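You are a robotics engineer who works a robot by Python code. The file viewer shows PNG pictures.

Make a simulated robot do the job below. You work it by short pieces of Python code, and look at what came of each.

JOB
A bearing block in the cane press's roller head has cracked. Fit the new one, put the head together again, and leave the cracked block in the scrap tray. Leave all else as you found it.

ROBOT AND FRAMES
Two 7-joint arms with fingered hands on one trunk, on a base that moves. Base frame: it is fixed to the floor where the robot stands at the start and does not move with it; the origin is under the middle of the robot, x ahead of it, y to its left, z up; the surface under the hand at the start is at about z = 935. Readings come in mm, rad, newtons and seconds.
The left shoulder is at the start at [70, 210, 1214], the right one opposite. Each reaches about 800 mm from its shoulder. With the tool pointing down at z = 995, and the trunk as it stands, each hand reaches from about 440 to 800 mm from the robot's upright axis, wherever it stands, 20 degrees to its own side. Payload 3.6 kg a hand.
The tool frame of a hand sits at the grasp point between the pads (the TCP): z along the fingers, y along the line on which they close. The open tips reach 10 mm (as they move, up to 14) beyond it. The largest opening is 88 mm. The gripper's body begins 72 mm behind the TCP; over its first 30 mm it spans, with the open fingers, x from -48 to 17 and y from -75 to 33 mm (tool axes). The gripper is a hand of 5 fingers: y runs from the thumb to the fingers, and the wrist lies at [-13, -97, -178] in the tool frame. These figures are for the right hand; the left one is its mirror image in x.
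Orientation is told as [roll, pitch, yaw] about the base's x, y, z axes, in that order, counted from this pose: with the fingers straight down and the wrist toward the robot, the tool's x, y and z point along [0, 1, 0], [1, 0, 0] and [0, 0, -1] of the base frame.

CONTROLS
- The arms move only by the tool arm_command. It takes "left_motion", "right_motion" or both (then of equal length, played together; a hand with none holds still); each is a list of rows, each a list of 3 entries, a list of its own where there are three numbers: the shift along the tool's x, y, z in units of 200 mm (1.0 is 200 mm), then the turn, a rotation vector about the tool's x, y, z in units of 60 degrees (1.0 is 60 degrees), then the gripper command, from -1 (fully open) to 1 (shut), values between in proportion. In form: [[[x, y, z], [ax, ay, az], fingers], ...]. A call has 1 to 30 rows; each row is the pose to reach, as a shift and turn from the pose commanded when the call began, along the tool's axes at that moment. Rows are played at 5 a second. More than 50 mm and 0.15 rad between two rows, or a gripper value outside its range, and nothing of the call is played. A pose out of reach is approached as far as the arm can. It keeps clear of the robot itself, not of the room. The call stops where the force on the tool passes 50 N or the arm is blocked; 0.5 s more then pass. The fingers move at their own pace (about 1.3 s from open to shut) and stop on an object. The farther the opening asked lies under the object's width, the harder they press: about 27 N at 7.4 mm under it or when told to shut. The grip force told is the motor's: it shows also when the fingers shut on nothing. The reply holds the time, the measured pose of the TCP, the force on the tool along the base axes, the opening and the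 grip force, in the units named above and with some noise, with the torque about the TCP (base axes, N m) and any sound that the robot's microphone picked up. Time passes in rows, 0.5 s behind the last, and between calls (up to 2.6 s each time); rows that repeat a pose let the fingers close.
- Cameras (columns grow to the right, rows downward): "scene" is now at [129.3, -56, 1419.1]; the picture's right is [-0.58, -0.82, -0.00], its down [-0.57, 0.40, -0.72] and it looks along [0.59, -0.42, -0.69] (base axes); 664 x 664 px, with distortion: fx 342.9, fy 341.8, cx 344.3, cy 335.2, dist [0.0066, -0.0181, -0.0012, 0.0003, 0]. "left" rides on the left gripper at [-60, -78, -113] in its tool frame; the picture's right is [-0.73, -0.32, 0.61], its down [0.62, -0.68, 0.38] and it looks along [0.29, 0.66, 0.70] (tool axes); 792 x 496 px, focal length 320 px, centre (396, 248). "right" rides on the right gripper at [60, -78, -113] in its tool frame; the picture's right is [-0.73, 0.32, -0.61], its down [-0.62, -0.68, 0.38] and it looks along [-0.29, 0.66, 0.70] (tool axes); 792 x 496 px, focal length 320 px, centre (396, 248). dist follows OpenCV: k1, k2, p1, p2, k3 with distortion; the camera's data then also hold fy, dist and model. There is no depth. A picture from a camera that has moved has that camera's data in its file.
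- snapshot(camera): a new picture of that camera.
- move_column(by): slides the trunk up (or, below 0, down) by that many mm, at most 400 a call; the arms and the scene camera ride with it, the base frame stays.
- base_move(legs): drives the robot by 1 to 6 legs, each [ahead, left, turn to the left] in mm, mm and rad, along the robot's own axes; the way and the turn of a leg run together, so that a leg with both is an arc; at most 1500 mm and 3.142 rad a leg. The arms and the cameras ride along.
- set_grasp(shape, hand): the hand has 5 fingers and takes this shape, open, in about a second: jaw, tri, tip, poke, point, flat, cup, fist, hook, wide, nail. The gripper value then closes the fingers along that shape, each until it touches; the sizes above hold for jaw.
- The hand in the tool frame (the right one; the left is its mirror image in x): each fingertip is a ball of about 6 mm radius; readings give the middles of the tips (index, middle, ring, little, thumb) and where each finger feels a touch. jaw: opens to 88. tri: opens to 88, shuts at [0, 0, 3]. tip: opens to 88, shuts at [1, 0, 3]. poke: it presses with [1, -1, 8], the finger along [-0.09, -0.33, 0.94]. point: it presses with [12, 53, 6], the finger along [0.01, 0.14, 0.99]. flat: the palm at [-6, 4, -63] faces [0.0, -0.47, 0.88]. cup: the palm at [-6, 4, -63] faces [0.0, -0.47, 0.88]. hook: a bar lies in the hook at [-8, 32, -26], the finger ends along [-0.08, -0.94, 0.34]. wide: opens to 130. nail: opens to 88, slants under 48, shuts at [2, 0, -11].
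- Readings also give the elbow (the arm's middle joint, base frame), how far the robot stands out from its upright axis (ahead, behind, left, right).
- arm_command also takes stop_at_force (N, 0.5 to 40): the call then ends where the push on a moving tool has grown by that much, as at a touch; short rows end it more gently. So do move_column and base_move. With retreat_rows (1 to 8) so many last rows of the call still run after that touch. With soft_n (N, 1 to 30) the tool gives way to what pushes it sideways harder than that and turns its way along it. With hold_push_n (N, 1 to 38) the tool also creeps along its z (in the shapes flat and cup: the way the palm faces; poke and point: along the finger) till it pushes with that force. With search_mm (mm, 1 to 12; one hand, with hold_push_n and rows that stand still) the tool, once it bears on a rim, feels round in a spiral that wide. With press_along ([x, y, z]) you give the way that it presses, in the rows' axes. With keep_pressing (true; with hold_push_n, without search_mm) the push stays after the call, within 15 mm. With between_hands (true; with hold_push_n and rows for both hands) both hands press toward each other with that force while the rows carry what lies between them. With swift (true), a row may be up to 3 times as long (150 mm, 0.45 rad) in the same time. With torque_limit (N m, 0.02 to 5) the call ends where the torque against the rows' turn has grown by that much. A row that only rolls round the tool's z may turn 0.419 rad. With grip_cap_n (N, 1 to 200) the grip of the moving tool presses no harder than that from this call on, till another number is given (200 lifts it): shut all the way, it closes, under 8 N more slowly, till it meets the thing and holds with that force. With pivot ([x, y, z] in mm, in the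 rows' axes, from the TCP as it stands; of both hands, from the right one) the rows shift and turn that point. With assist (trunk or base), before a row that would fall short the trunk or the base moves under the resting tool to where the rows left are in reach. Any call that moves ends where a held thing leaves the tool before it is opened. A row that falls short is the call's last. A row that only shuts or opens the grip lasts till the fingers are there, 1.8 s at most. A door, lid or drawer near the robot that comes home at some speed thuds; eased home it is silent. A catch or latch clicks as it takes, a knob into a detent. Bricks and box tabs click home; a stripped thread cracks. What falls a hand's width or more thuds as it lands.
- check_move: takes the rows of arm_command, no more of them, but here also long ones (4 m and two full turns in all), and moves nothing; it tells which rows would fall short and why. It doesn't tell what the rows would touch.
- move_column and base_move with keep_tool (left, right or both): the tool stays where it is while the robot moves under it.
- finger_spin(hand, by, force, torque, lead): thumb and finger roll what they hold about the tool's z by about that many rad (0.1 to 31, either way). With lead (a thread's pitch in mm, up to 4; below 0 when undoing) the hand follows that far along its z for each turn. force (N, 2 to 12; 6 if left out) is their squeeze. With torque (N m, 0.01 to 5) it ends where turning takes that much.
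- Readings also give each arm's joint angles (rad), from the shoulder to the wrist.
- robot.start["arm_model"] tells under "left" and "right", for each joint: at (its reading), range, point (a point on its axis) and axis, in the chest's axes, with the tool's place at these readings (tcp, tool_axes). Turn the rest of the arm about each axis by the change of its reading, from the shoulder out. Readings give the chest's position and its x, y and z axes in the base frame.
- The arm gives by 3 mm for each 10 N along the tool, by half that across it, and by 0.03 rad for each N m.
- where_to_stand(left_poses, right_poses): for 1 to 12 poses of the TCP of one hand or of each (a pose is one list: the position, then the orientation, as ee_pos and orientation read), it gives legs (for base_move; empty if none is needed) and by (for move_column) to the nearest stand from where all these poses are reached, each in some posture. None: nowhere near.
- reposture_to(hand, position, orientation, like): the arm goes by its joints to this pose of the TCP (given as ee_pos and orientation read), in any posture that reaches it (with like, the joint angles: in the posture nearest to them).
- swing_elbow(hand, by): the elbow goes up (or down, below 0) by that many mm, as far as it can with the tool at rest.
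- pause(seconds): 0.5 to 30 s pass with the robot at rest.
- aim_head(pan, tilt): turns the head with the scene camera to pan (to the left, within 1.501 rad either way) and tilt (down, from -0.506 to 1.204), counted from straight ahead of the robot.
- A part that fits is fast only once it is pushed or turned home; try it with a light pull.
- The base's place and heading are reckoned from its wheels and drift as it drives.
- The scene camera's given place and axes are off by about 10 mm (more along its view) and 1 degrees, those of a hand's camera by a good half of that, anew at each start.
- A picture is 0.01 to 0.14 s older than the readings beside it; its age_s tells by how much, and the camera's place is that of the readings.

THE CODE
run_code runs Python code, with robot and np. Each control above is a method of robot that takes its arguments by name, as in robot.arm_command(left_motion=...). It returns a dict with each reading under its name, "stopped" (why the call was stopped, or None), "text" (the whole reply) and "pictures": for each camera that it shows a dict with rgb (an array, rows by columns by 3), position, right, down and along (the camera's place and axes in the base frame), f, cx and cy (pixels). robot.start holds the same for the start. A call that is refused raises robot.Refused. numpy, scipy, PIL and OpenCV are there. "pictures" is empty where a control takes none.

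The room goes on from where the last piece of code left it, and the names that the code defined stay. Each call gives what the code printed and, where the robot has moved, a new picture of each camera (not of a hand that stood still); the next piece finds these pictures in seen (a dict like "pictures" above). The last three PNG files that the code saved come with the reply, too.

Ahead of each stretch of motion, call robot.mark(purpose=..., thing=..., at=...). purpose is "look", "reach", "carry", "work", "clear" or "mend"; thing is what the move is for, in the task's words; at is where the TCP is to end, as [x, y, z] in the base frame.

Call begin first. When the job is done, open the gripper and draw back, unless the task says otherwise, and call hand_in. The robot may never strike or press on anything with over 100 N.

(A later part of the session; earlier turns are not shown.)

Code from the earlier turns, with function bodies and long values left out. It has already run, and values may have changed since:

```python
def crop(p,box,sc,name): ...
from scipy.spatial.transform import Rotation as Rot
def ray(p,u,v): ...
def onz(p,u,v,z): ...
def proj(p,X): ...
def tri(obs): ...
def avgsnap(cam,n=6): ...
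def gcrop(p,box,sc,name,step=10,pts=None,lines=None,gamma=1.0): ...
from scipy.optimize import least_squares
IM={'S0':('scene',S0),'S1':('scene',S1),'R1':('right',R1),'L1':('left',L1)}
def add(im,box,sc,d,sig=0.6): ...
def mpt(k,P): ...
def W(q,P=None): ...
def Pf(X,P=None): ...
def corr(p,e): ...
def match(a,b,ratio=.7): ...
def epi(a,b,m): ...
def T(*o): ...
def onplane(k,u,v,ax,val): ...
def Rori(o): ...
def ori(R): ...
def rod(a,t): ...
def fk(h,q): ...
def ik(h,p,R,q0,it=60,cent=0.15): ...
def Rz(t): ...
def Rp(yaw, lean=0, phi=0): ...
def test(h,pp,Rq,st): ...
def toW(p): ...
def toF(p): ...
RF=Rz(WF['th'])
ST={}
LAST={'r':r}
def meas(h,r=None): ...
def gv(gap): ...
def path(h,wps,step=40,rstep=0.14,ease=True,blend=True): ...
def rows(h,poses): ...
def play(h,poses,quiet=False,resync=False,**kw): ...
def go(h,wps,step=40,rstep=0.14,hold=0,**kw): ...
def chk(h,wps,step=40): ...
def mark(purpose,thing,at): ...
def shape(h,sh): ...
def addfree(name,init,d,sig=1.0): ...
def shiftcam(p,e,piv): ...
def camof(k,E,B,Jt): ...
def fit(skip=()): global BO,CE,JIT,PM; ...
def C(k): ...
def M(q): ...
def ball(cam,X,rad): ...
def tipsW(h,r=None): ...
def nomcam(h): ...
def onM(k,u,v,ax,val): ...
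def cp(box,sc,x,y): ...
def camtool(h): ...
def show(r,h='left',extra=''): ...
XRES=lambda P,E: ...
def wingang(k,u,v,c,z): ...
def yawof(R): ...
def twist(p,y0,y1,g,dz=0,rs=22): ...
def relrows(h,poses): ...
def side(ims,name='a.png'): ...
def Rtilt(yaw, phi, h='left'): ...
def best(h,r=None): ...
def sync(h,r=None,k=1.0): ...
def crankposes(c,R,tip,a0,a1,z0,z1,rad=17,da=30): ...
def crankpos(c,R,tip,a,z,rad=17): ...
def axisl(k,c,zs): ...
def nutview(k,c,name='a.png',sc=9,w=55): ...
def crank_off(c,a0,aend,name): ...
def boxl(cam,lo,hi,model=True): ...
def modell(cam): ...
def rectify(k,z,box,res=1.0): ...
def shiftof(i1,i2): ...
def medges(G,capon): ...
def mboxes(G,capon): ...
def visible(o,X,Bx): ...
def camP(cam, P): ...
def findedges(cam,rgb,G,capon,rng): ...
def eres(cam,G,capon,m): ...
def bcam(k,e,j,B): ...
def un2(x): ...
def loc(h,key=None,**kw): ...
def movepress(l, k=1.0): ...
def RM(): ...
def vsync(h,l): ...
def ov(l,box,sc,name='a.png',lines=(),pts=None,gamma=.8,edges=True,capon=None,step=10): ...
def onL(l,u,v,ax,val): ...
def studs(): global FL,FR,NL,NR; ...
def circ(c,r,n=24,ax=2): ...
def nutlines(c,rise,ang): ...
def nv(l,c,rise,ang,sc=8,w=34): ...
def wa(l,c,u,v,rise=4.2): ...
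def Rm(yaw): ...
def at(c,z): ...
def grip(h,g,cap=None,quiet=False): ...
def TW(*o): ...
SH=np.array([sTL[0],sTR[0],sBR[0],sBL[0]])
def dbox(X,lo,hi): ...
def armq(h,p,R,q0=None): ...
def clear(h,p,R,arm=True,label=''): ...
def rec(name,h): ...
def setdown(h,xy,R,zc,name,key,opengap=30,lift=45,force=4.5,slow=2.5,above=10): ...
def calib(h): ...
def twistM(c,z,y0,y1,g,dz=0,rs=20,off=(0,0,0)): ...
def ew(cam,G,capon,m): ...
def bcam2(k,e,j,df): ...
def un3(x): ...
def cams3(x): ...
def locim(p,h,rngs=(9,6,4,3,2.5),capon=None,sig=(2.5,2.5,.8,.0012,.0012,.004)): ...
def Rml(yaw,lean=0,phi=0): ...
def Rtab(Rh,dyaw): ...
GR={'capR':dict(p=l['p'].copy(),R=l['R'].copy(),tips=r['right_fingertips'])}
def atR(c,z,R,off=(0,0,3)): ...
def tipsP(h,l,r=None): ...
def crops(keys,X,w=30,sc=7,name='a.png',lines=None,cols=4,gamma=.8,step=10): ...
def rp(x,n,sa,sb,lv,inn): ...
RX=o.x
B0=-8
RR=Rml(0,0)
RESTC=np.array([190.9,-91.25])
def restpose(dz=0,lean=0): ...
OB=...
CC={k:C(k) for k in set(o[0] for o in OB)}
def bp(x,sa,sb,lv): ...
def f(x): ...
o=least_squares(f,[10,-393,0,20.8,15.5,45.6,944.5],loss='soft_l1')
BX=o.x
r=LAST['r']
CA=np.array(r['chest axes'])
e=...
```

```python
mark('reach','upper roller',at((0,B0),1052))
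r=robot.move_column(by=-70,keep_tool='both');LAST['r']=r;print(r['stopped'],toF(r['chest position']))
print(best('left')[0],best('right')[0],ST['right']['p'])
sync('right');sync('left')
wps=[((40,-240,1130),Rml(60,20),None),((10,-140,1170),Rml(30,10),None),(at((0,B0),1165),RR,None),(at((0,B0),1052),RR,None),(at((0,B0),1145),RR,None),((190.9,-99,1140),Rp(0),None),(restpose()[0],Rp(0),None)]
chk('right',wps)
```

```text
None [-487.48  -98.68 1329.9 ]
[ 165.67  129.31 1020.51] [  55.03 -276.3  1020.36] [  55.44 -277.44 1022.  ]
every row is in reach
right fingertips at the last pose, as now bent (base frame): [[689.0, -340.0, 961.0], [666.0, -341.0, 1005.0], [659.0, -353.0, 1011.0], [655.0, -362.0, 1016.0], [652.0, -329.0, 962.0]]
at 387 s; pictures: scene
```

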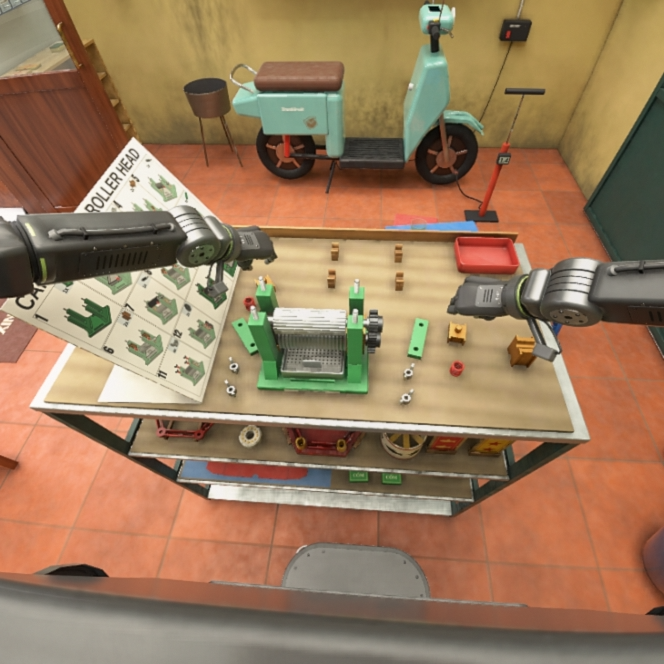

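```python
shape('right','jaw')
r=go('right',[((42,-245,1120),Rml(60,20),80),((10,-150,1168),Rml(30,10),70),(at((0,-30),1165),Rml(4,1),64),(at((0,B0),1135),RR,62),(at((0,B0),1102),RR,62)],step=38)
print(r['right_fingertips'])
l=loc('right','R27')
ov(l,(100,0,600,496),2,'a.png',lines=[[[0,-57,1082.2],[0,57,1082.2]],[[-23,-57,1059.2],[-23,57,1059.2]]])
```

```text
[[5.1, 49.2, 2.0], [-8.8, 43.3, 4.1], [-23.7, 42.6, 1.9], [-37.0, 41.3, -13.4], [0.8, -49.7, 1.1]] 77.2
t=391.9 right P=[ -10.9   -11.89 1103.9 ] ori=[ 0.11 -0.11  0.64] F=[ 0.82 -0.27 -0.5 ] T=[ 0.03 -0.02  0.01] gap=62.4 gf=0.0 stop=None | cam P=[  -8.79  -12.78 1104.12] cmd=[  -8.33  -11.87 1102.  ]
   > right joints allow a turn about the tool's z of: [0.873, -1.047]
[[4.8, 37.2, 4.0], [-8.9, 37.0, 3.0], [-23.2, 37.3, 0.0], [-36.3, 38.0, -11.2], [0.1, -38.7, 2.9]]
loc right: tool in head frame [  -1.14   -7.15 1103.05] ori [-0.07 -0.16 -0.05] corr [-0.77  1.75 -1.14] [-0.05 -0.01  0.06] n=305 med=0.54 sd=[0.25 0.24 0.22]
at 392 s; pictures: scene, right, a.png
```

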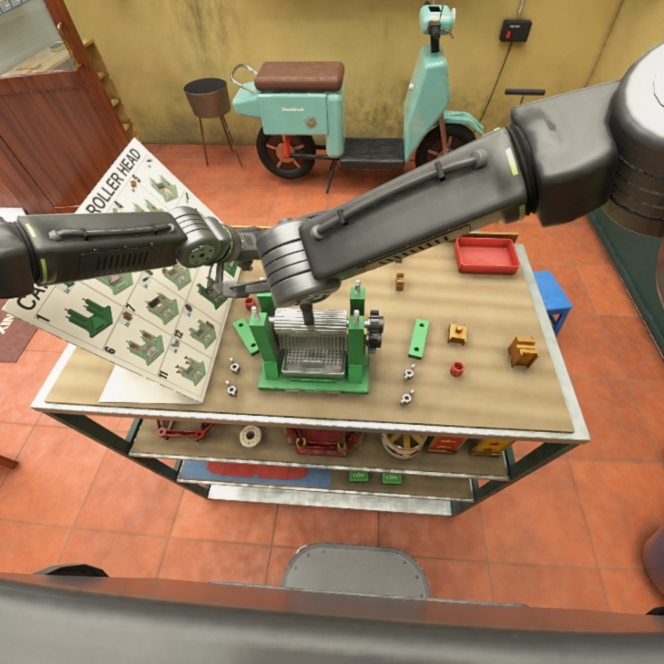

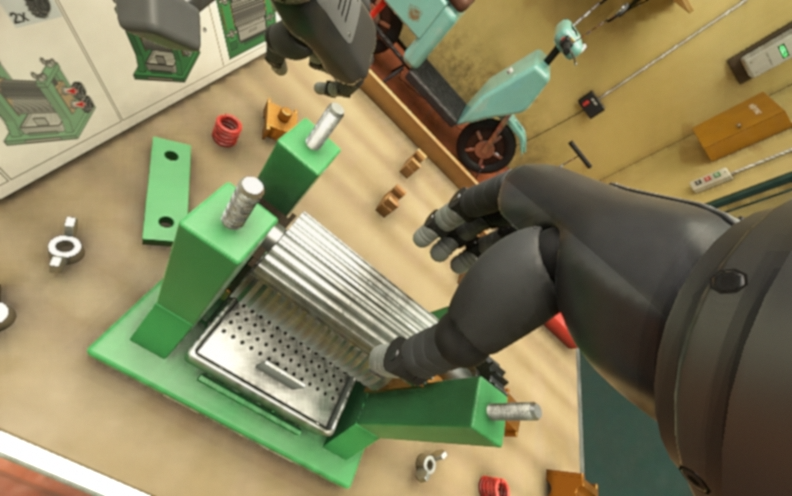

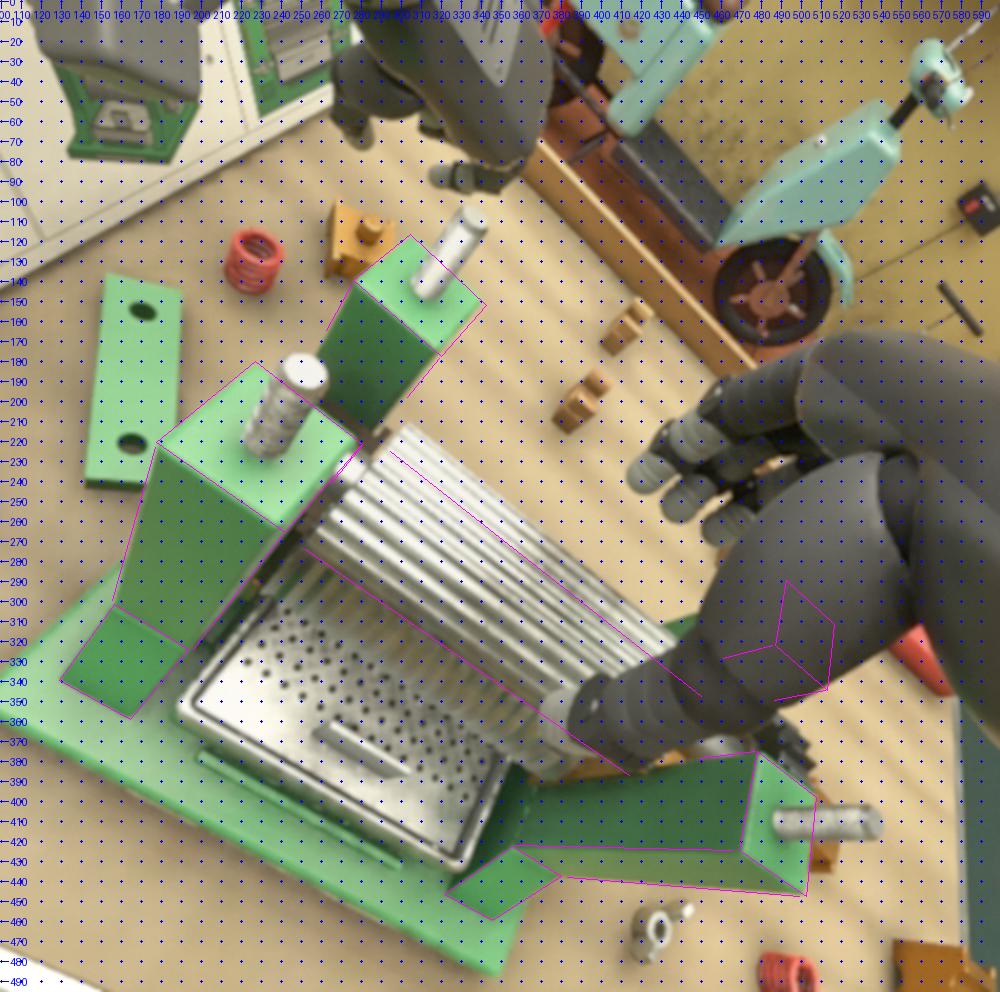

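```python
vsync('right',l)
r=go('right',[(at((0.5,B0),1052),RR,62)],step=6,stop_at_force=6)
if not r['stopped']:
    r=grip('right',0,30)
l=loc('right','R28')
```

```text
t=394.8 right P=[  -8.41  -13.83 1051.5 ] ori=[ 0.11 -0.11  0.64] F=[ 0.28 -0.23 -0.1 ] T=[-0.04  0.03  0.  ] gap=62.4 gf=0.1 stop=None | cam P=[  -7.97  -13.33 1052.54] cmd=[  -7.83  -11.87 1052.  ]
   > right joints allow a turn about the tool's z of: [0.873, -1.047]
t=397.0 right P=[  -7.97  -14.53 1050.8 ] ori=[ 0.   -0.17  0.92] F=[-0.02  0.41 -4.2 ] T=[0.03 0.02 0.2 ] gap=27.7 gf=27.2 stop=None | cam P=[  -7.58  -14.06 1049.54] cmd=[  -7.83  -11.87 1052.  ]
   > left_mean force: [0.11, 0.05, 0.0]
   > right_mean force: [0.08, -0.11, -0.17]
   > right_touch: [[5.2, 18.8, 1.6], [-9.3, 17.7, 2.0], [-23.1, 20.3, -1.1], [-36.6, 21.3, -9.6], [-0.3, -20.5, -1.8]]
   > right joints allow a turn about the tool's z of: [0.873, -1.047]
[[4.2, 20.9, 2.7], [-10.1, 21.2, 2.6], [-23.1, 22.9, 0.9], [-36.0, 24.1, -10.6], [1.1, -23.0, 1.6]]
loc right: tool in head frame [   1.59   -9.29 1048.79] ori [-0.01 -0.03  0.25] corr [ 0.9   0.77 -0.65] [0.03 0.04 0.04] n=244 med=0.75 sd=[0.22 0.21 0.17]
at 397 s; pictures: scene, right
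```

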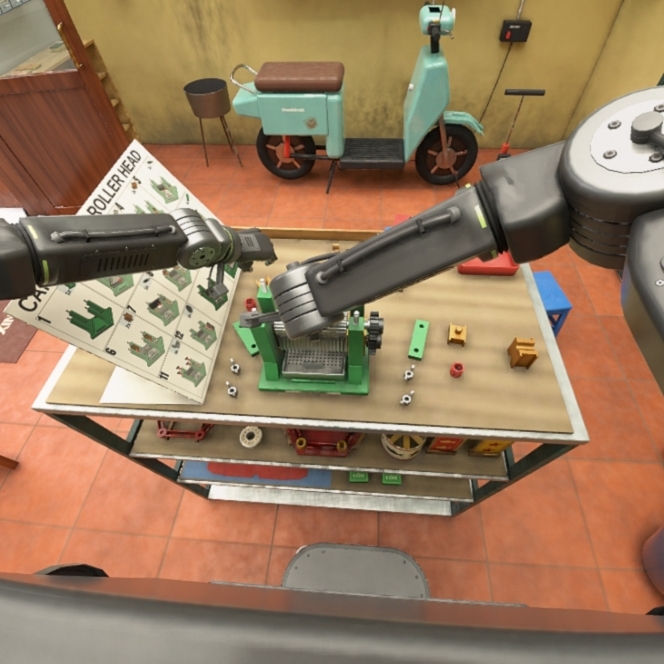

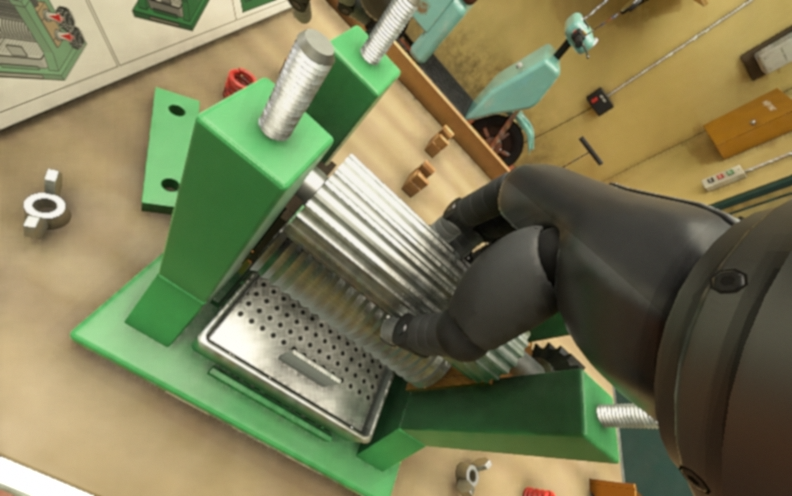

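```python
GR['roller']=dict(p=l['p'].copy(),R=l['R'].copy(),cmd=ST['right']['p'].copy(),tips=r['right_fingertips'],cam=l['cam'])
mark('carry','upper roller',[190.9,-99,962])
p=ST['right']['p']
r=go('right',[(p+[0,0,16],None,None)],step=3,hold=2,stop_at_force=28)
print(r['right_fingertips'])
l=loc('right','R29')
```

```text
t=399.9 right P=[  -9.09  -13.31 1069.  ] ori=[ 0.17 -0.06  0.64] F=[ -0.17  -0.47 -16.5 ] T=[ 0.1  -0.01  0.04] gap=25.8 gf=26.9 stop=None | cam P=[  -6.36  -12.65 1067.79] cmd=[  -7.83  -11.87 1068.  ]
   > left_mean force: [0.03, 0.18, -0.11]
   > right_mean force: [-0.26, 0.02, -16.07]
   > right_touch: [[4.0, 18.9, 0.2], [-10.8, 18.1, 1.7], [-23.1, 18.8, 0.3], [-36.9, 18.9, -9.5], [1.2, -20.6, -2.0]]
   > right joints allow a turn about the tool's z of: [0.873, -1.047]
[[4.2, 20.9, 2.7], [-10.1, 20.9, 3.8], [-24.5, 21.4, 0.4], [-36.2, 22.0, -9.8], [1.1, -23.0, 1.6]]
loc right: tool in head frame [   1.3    -8.26 1067.28] ori [ 0.06 -0.17 -0.09] corr [-0.66  0.69 -0.6 ] [-0.05 -0.02 -0.03] n=264 med=0.62 sd=[0.22 0.23 0.17]
at 400 s; pictures: scene, right
```

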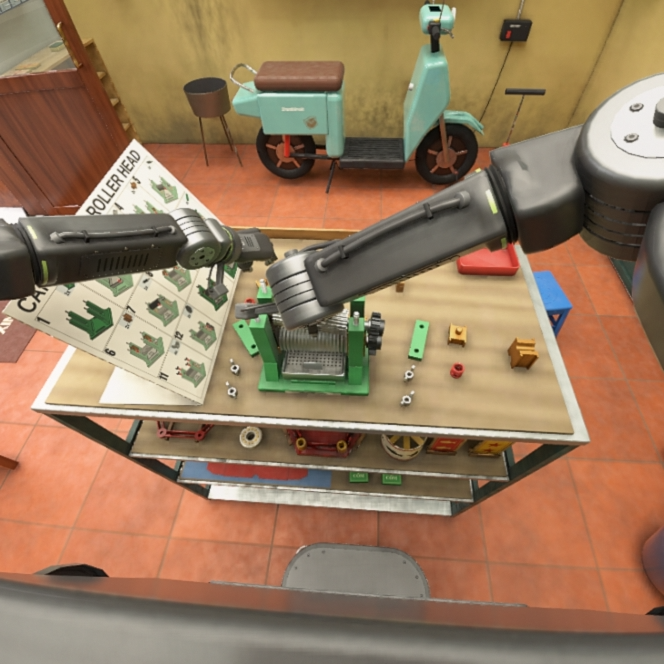

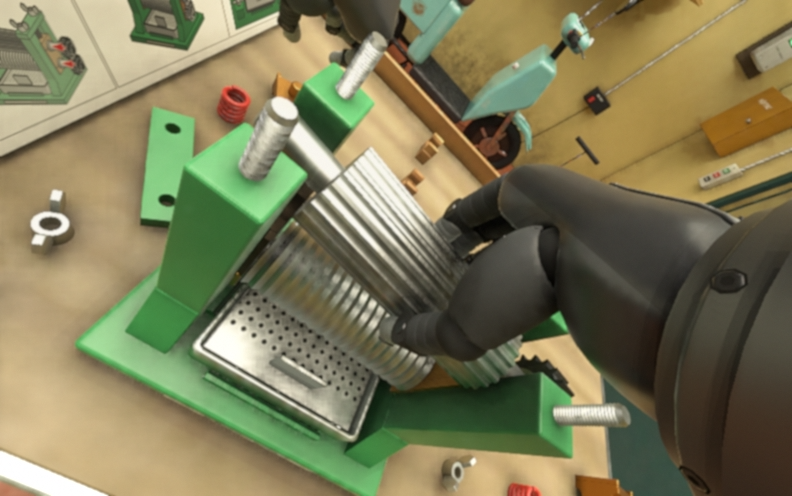

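```python
l28=locim(IM['R28'][1],'right');l29=l
def cyl(c,d,r,b0,b1,cam):
    # outline of a cylinder through c along d, from b0 to b1
    c=np.array(c,float);d=np.array(d,float);d/=np.linalg.norm(d);v=cam['position']-c;v-=d*(v@d);D=np.linalg.norm(v);v/=D;w=np.cross(d,v);ca=r/D;sa=np.sqrt(1-ca*ca)
    L=[[c+d*b+r*(ca*v+s*sa*w) for b in(b0,b1)] for s in(1,-1)]
    for b in(b0,b1): L.append([c+d*b+r*(np.cos(t)*v+np.sin(t)*w) for t in np.linspace(0,2*np.pi,40)])
    return L
def roller(c,tilt,yaw,cam,r=22.5):
    d=np.array([-np.radians(yaw),1,np.radians(tilt)]);return cyl(c,d,r,-55,55,cam)+cyl(c,d,8,55,90,cam)+cyl(c,d,25.3,-108,-95,cam)
a=ov(l28,(230,90,600,420),2.2,None,lines=roller((0,0,1059.2),0,0,l28['cam']),edges=False,step=0)
b=ov(l29,(230,90,600,420),2.2,None,lines=roller((0,0,1059.2+18.5),0,0,l29['cam']),edges=False,step=0)
side([a,b],'a.png')
ps=avgsnap('scene',6);gcrop(ps,(240,270,400,400),7,'b.png',step=0)
```

```text
at 400 s; pictures: a.png, b.png
```

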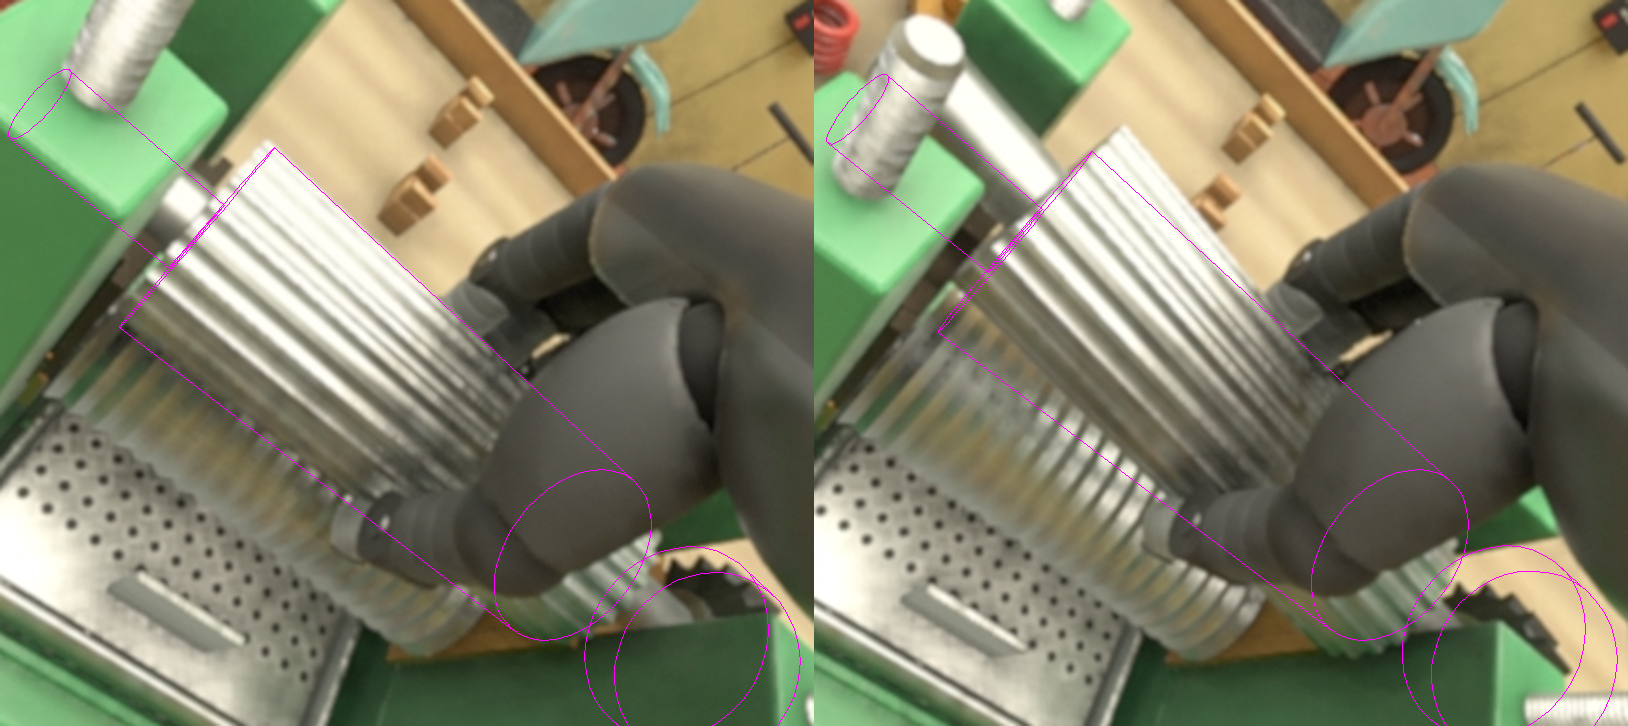

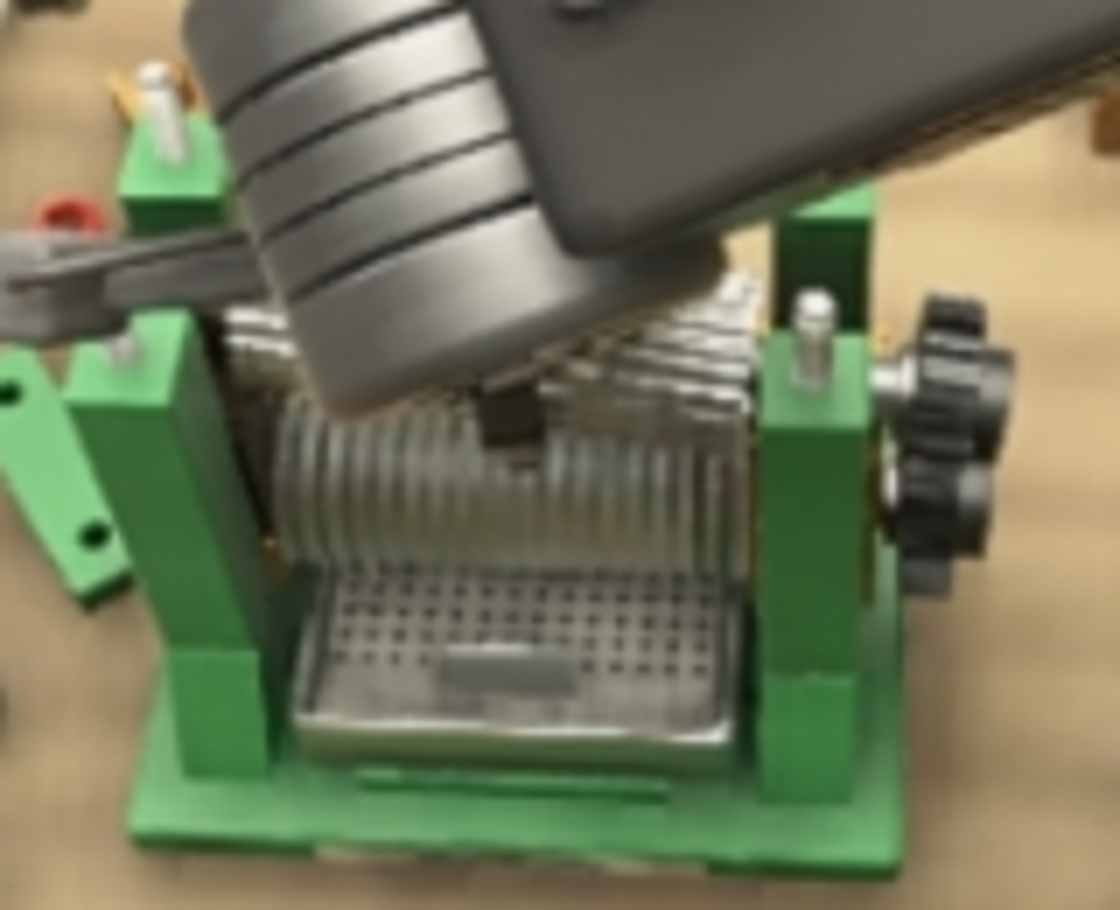

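```python
pr=avgsnap('right',6);l29=locim(pr,'right')
def roller(c,tilt,yaw,cam,r=22.6):
    d=np.array([-np.tan(np.radians(yaw)),1,np.tan(np.radians(tilt))]);return cyl(c,d,r,-55.5,55.5,cam)+cyl(c,d,8,55,90,cam)+cyl(c,d,25.3,-108,-95,cam)
ims=[ov(l29,(250,90,600,420),2.3,None,lines=roller(c,t,y,l29['cam']),edges=False,step=0) for c,t,y in(((0.5,0,1077.7),0,-6),((0,0,1078.7),7,0))]
side(ims,'a.png')
cs=camP(corr(ps,CE['scene']),PM)
ims=[gcrop(ps,(260,290,400,370),6,None,step=0,lines=[[tuple(q) for q in proj(cs,ln)] for ln in roller(c,t,y,cs)]) for c,t,y in(((0.5,0,1077.7),0,-6),((0,0,1078.7),7,0))]
side(ims,'b.png')
```

```text
at 400 s; pictures: a.png, b.png
```

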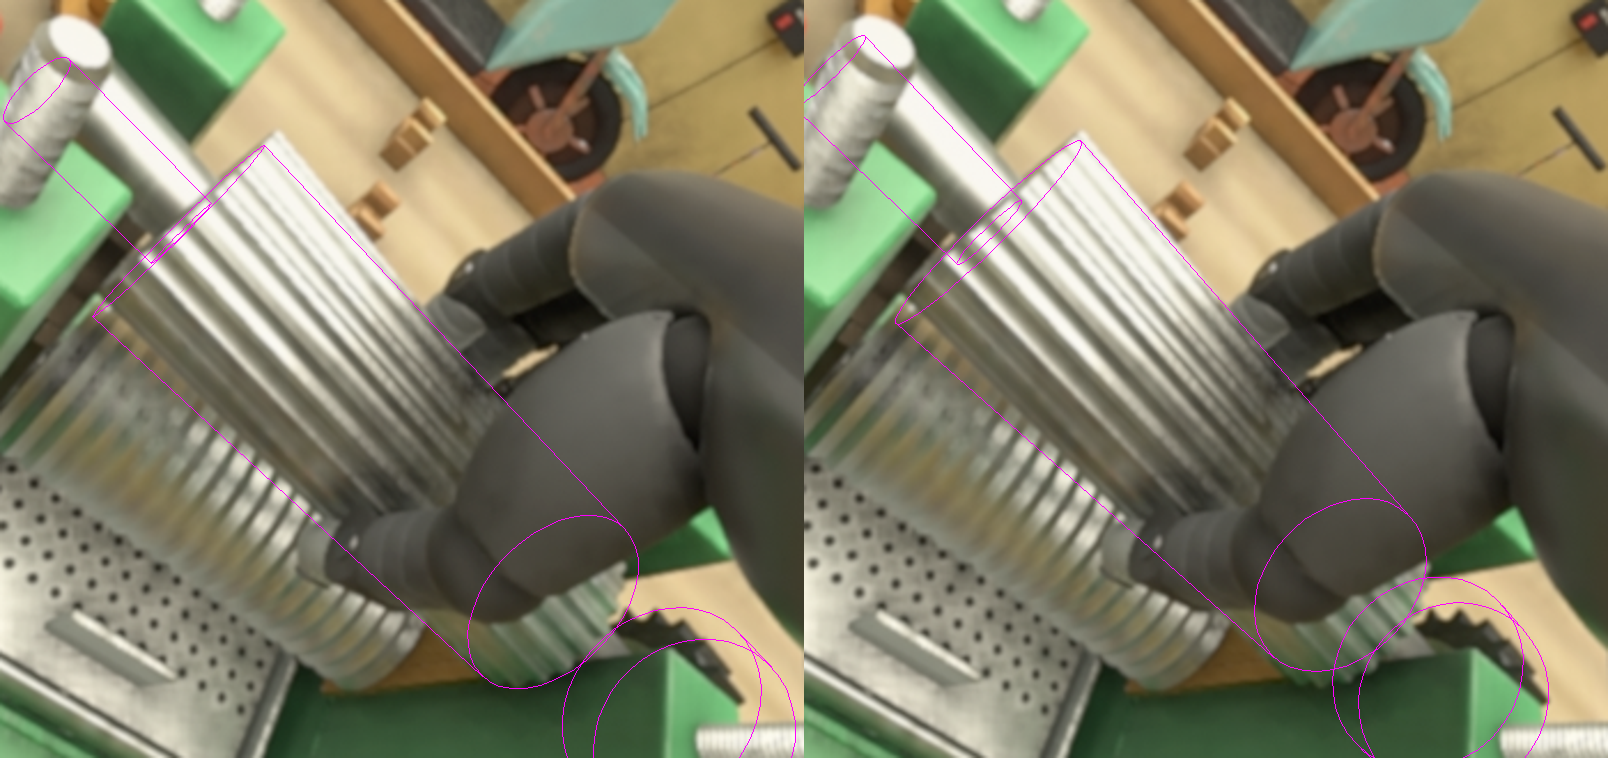

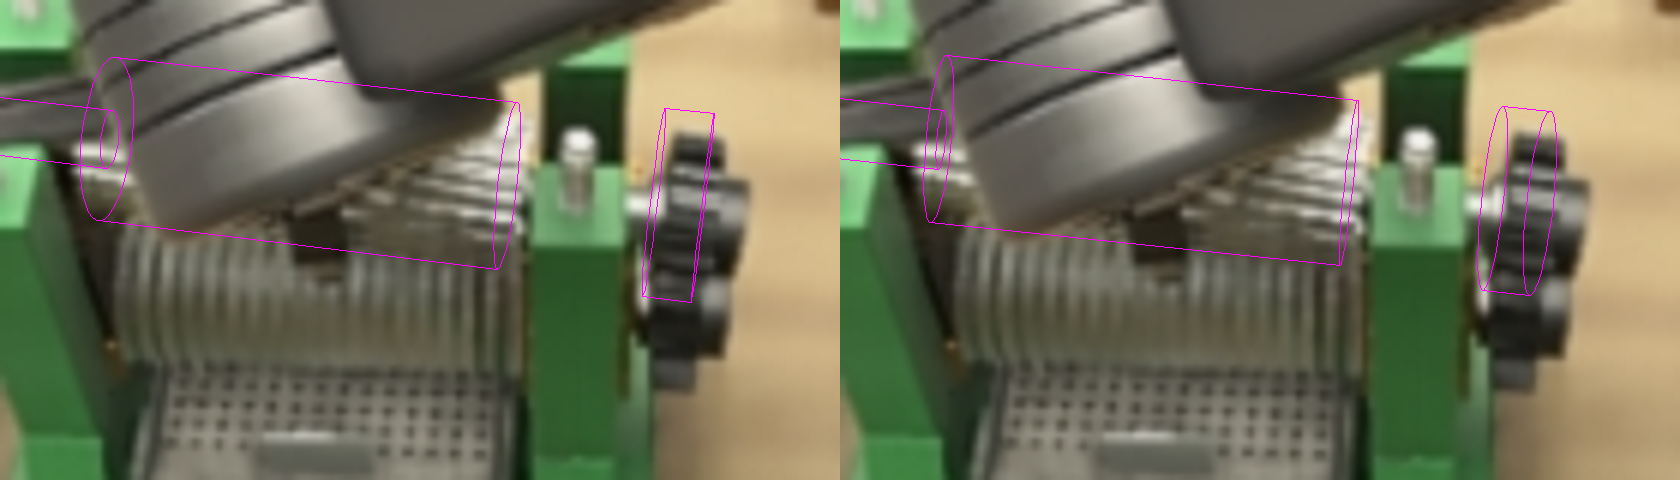

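```python
a=gcrop(l28['rgb'],(270,140,450,340),4.2,None,gamma=.7);b=gcrop(l29['rgb'],(270,110,450,310),4.2,None,gamma=.7);side([a,b],'a.png')
a=gcrop(l28['rgb'],(440,310,590,410),5.5,None,gamma=.7);b=gcrop(l29['rgb'],(440,310,590,410),5.5,None,gamma=.7);side([a,b],'b.png')
```

```text
at 400 s; pictures: a.png, b.png
```

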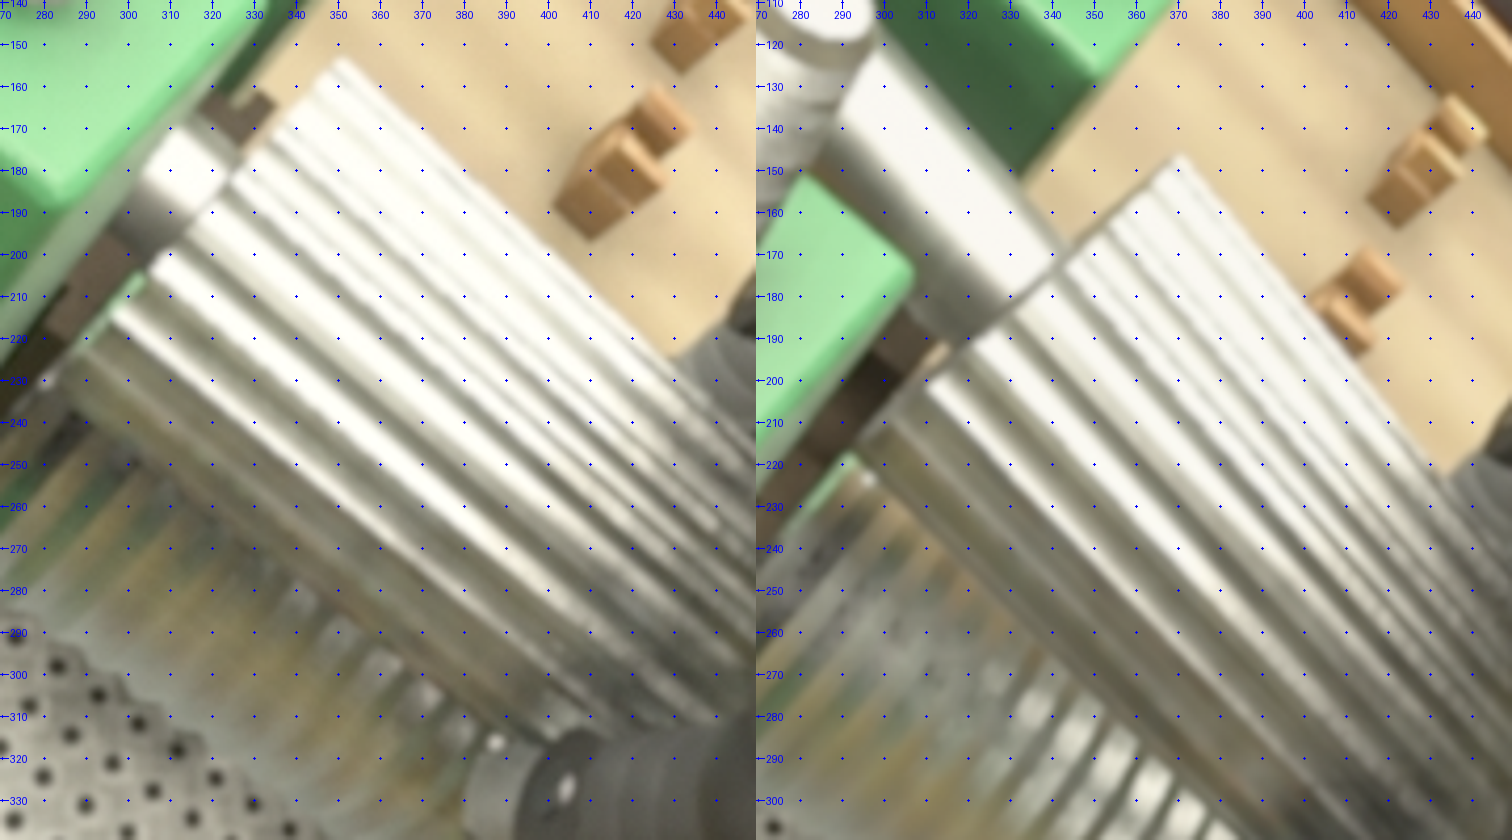

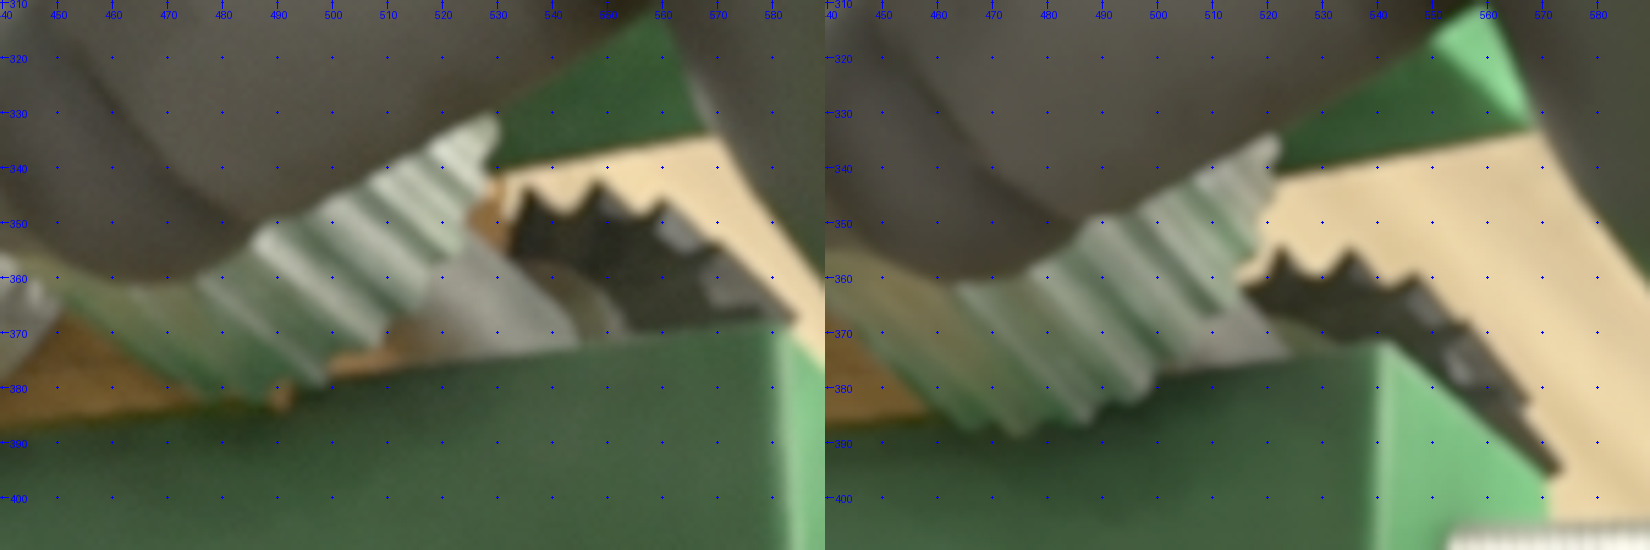

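```python
def oncyl(cam,u,v,r,far=False,c=np.array([0,0,1059.2])):
    o,d=ray(cam,u,v);oo=(o-c)[[0,2]];dd=d[[0,2]];A=dd@dd;B=oo@dd;Cc=oo@oo-r*r;disc=B*B-A*Cc
    t=(-B+(1 if far else -1)*np.sqrt(max(disc,0)))/A;return o+d*t
PP=[((350.7,153),(370,145.5),22.8),((296,214.5),(310.5,200.5),22.8),((305,203),(321,191),22.8),((499,379),(487,386.5),22.8),((509.5,373),(497.5,382),22.8)]
XR=[oncyl(l28['cam'],*a,r) for a,b,r in PP];UV=[b for a,b,r in PP]
for a,b in(((535.5,343.5),(522.5,354.5)),((548.3,342.3),(535,354.3)),((560,346),(547,359.3))):
    o,d=ray(l28['cam'],*a);X=o+d*(-98.5-o[1])/d[1];XR.append(X);UV.append(b)
XR=np.array(XR)-[0,0,1059.2];print(XR.round(1),np.hypot(XR[:,0],XR[:,2]))
def sil(cam,c,d,u,v):
    o,e=ray(cam,u,v);n=np.cross(e,d);n/=np.linalg.norm(n);return abs((o-c)@n)
S28=[sil(l28['cam'],np.array([0,0,1059.2]),np.array([0,1.,0]),*q) for q in((429,224),(390,312),(330,265),(324,175))];print(S28)
def f(x):
    R=Rot.from_rotvec(x[3:]).as_matrix();e=(proj(l29['cam'],XR@R.T+x[:3])-np.array(UV)).ravel()
    s=[(sil(l29['cam'],x[:3],R[:,1],*q)-r_)*2 for q,r_ in(((432,222),S28[0]),((385,303),S28[1]),((330,251),S28[2]),((342,166),S28[3]),((303,117),S28[3]))]
    return np.r_[e,s]
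o=least_squares(f,[0,0,1077,0,0,0]);print(o.x[:3],np.degrees(o.x[3:]),o.fun.round(1));sd=np.sqrt(np.diag(np.linalg.inv(o.jac.T@o.jac)));print(sd[:3],np.degrees(sd[3:]))
```

```text
[[ 12.   57.   19.4]
 [-20.9  57.4   9.1]
 [-18.1  57.6  13.9]
 [-21.1 -57.8   8.6]
 [-18.3 -58.4  13.6]
 [ 24.6 -98.5  -2.3]
 [ 23.8 -98.5   6.1]
 [ 20.1 -98.5  13.3]] [22.8  22.8  22.8  22.8  22.8  24.67 24.59 24.07]
[np.float64(23.11469320933904), np.float64(19.574038312950957), np.float64(19.46201498570839), np.float64(8.399008163862359)]
[   0.4     0.44 1078.29] [ 6.27 -1.93 -3.95] [ 0.8 -0.2 -0.2  0.4  0.1 -0.4 -0.4 -0.4  0.2 -0.6 -0.  -0.1  0.3  0.5 -0.5  0.5 -1.9 -1.5  0.7 -0.3  2. ]
[0.45 0.23 0.49] [0.29 0.57 0.26]
at 400 s; pictures: none, as the robot has not moved
```

```python
XRm=XR.copy()
def inhand(l,x): 
    R=Rot.from_rotvec(x[3:]).as_matrix();return dict(p=l['R'].T@(x[:3]-l['p']),R=l['R'].T@R)
RH=inhand(l29,o.x);print(RH)
def rollerpose(c,Rr):
    R=Rr@RH['R'].T;return np.array(c,float)-R@RH['p'],R
def rhead(z,spin=-2,a=0,b=0): return rollerpose(M([a,b,z]),RM()@rod([0,1.,0],np.radians(spin)))
def rrest(dz,spin=0,b=-4): return rollerpose([RESTC[0],RESTC[1]+b,970.8+dz],rod([0,1.,0],np.radians(spin)))
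vsync('right',l29)
for sp in(-2,4,8):
    p,R=rrest(0,sp);q,e,mg,Pn=armq('right',p,R);S=M([30,-74.9,1128.7]);d=Pn[3]-Pn[5];d/=np.linalg.norm(d);v=S-Pn[5]
    print(sp,p,np.degrees(ori(R)),e,mg,Pn[5].round(),Pn[3].round(),np.linalg.norm(v-d*(v@d)))
r=go('right',[(*rhead(1100),None),(*rhead(1152),None)],step=12,rstep=.05)
print(r['right_fingertips'])
l=loc('right','R30')
ov(l,(200,30,620,450),2.3,'a.png',lines=roller(l['p']+l['R']@RH['p'],*(lambda d:(np.degrees(np.arctan2(d[2],d[1])),-np.degrees(np.arctan2(d[0],d[1]))))((l['R']@RH['R'])[:,1]),l['cam'],r=23),edges=False,step=0)
```

```text
{'p': array([  8.7 ,  -0.86, -11.01]), 'R': array([[-0.07,  0.99, -0.11],
       [ 1.  ,  0.07, -0.03],
       [-0.03, -0.11, -0.99]])}
-2 [ 192.41 -105.02  960.8 ] [-6.27 -0.03  3.75] 2.95732394964844e-13 0.3466112865144842 [  95. -104. 1139.] [-126. -262. 1246.] 68.47860684851955
4 [ 191.36 -105.02  960.7 ] [-5.87  5.95  3.77] 3.3045235479532317e-06 0.22538582837531304 [ 113. -104. 1148.] [-136. -226. 1242.] 75.28817596420915
8 [ 190.65 -105.02  960.69] [-5.6   9.94  3.81] 13.179837914353238 0.24359803517337528 [ 116. -110. 1151.] [-133. -231. 1246.] 81.74513479157089
t=402.2 right P=[  -7.14  -15.84 1143.5 ] ori=[-6.19  0.46  4.71] F=[ -1.19   0.46 -16.5 ] T=[ 0.11 -0.04 -0.01] gap=25.7 gf=27.0 stop=None | cam P=[  -6.    -17.13 1142.07] cmd=[  -6.8   -13.63 1142.  ]
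   > right_touch: [[3.8, 18.3, 1.9], [-9.3, 17.7, 1.6], [-24.6, 19.0, -0.2], [-34.7, 18.6, -8.9], [0.0, -21.0, -1.5]]
   > right joints allow a turn about the tool's z of: [0.698, -2.269]
[[4.1, 20.4, 2.9], [-10.1, 20.9, 3.8], [-23.6, 23.1, -0.9], [-35.2, 23.1, -10.0], [0.3, -23.0, 2.1]]
loc right: tool in head frame [   2.39  -10.96 1141.67] ori [-6.34  0.42  4.09] corr [ 0.07  2.24 -0.39] [ 0.02 -0.01  0.02] n=300 med=0.49 sd=[0.29 0.27 0.31]
at 402 s; pictures: scene, right, a.png
```

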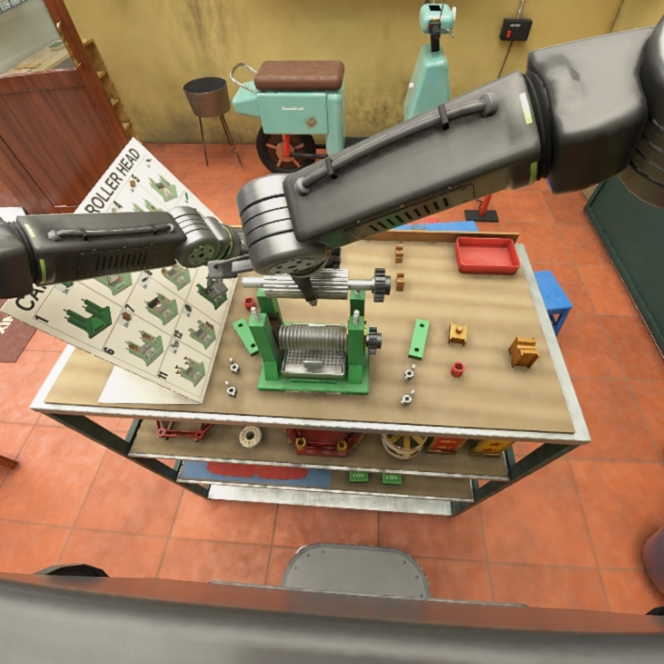

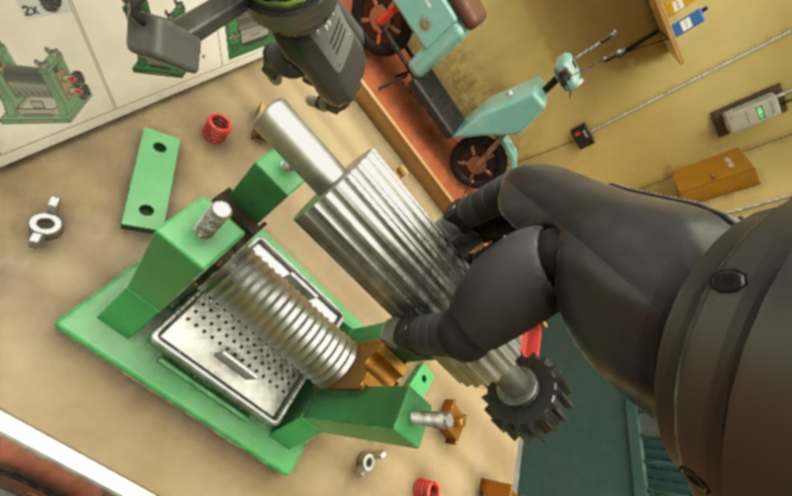

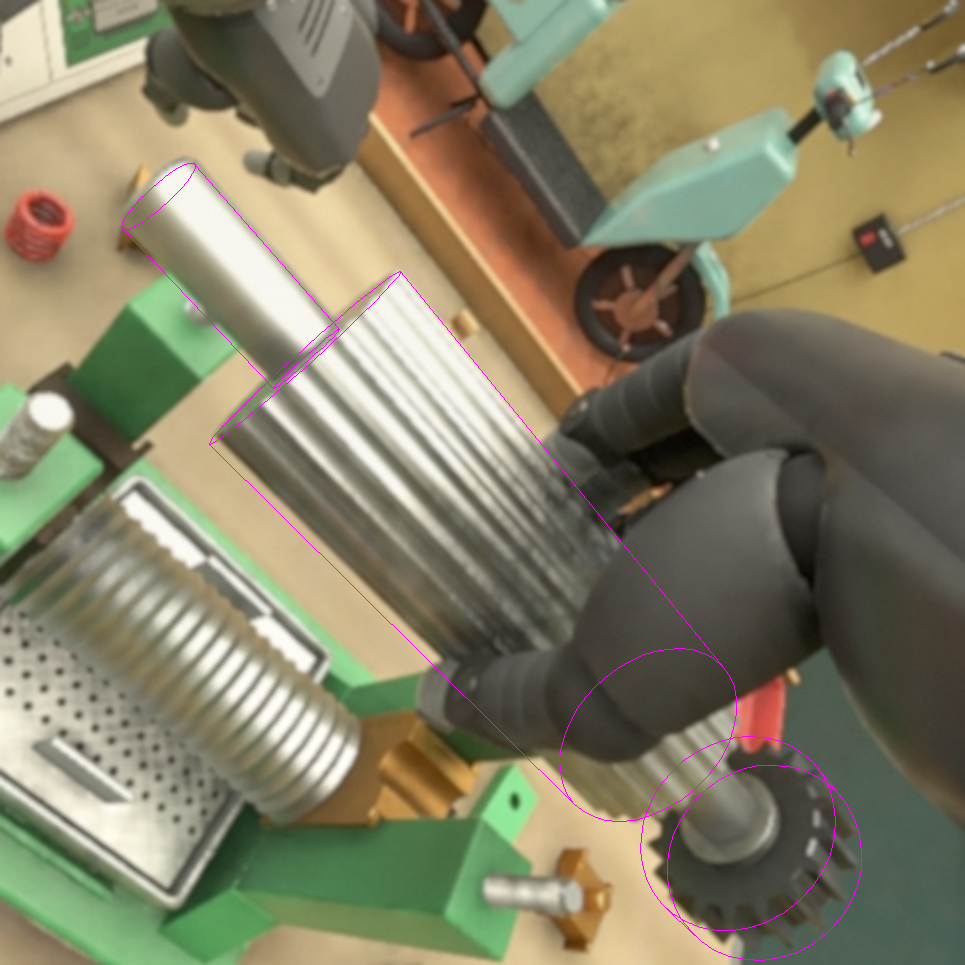

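```python
wps=[(*rollerpose(M([75,-3,1155]),RM()@rod([0,1.,0],np.radians(0))),None),(*rollerpose([160,-70,1130],rod([0,1.,0],np.radians(2))),None),(*rrest(95,3),None),(*rrest(32,3),None)]
chk('right',wps+[(*rrest(-4,3),None)])
r=go('right',wps,step=25,rstep=.05)
print(r['right_fingertips'],toF(r['right_elbow']))
pr=avgsnap('right',4);IM['R31']=('right',pr);c=C('R31');print(best('right'))
def restlines():
    L=[]
    for n in('nl','nr'):
        for sa in(-1,1):
            L.append([rp(RX,n,sa,sb,lv,0) for sb,lv in((-1,0),(-1,2),(1,2),(1,0),(-1,0))]);L.append([rp(RX,n,sa,sb,1,1) for sb in(-1,1)])
    return L
def ovw(key,box,sc,name,lines,gamma=.8,step=0):
    c=C(key);return gcrop(IM[key][1],box,sc,name,step=step,gamma=gamma,lines=[[tuple(q) for q in proj(c,[toW(p) for p in ln])] for ln in lines])
def rollerW(key):
    p,R=camtool('right');cc=dict(position=toF(C(key)['position']));d=(R@RH['R'])[:,1];c0=p+R@RH['p'];print('roller',c0,d)
    return cyl(c0,d,23,-57,57,cc)+cyl(c0,d,8,55,90,cc)+cyl(c0,d,24.7,-110,-98.5,cc)
ovw('R31',(170,30,620,470),2.3,'a.png',restlines()+rollerW('R31'))
```

```text
every row is in reach
right fingertips at the last pose, as now bent (base frame): [[690.0, -342.0, 951.0], [687.0, -356.0, 951.0], [687.0, -369.0, 956.0], [685.0, -379.0, 967.0], [647.0, -336.0, 956.0]]
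t=407.0 right P=[ 190.39 -106.24  991.5 ] ori=[-5.79  5.21  4.02] F=[ -0.11   0.7  -15.9 ] T=[ 0.12 -0.02  0.01] gap=25.2 gf=26.3 stop=None | cam P=[ 191.56 -106.65  990.75] cmd=[ 191.53 -105.02  992.71]
   > right_touch: [[5.5, 18.2, -1.1], [-9.0, 18.0, 1.2], [-24.0, 19.2, -0.4], [-35.0, 15.9, -8.8], [-0.7, -21.5, -2.8]]
   > right joints allow a turn about the tool's z of: [0.349, -0.524]
[[6.7, 19.0, 3.7], [-9.1, 20.7, 3.9], [-23.9, 23.1, 1.4], [-36.0, 20.0, -10.5], [0.3, -23.0, 2.1]] [-121.87 -269.43 1275.5 ]
(array([ 190.98, -106.45,  991.13]), array([[-0.08,  0.99, -0.08],
       [ 0.99,  0.07, -0.11],
       [-0.1 , -0.09, -0.99]]))
roller [ 190.97  -96.9  1000.87] [-0.  1.  0.]
at 407 s; pictures: scene, right, a.png
```

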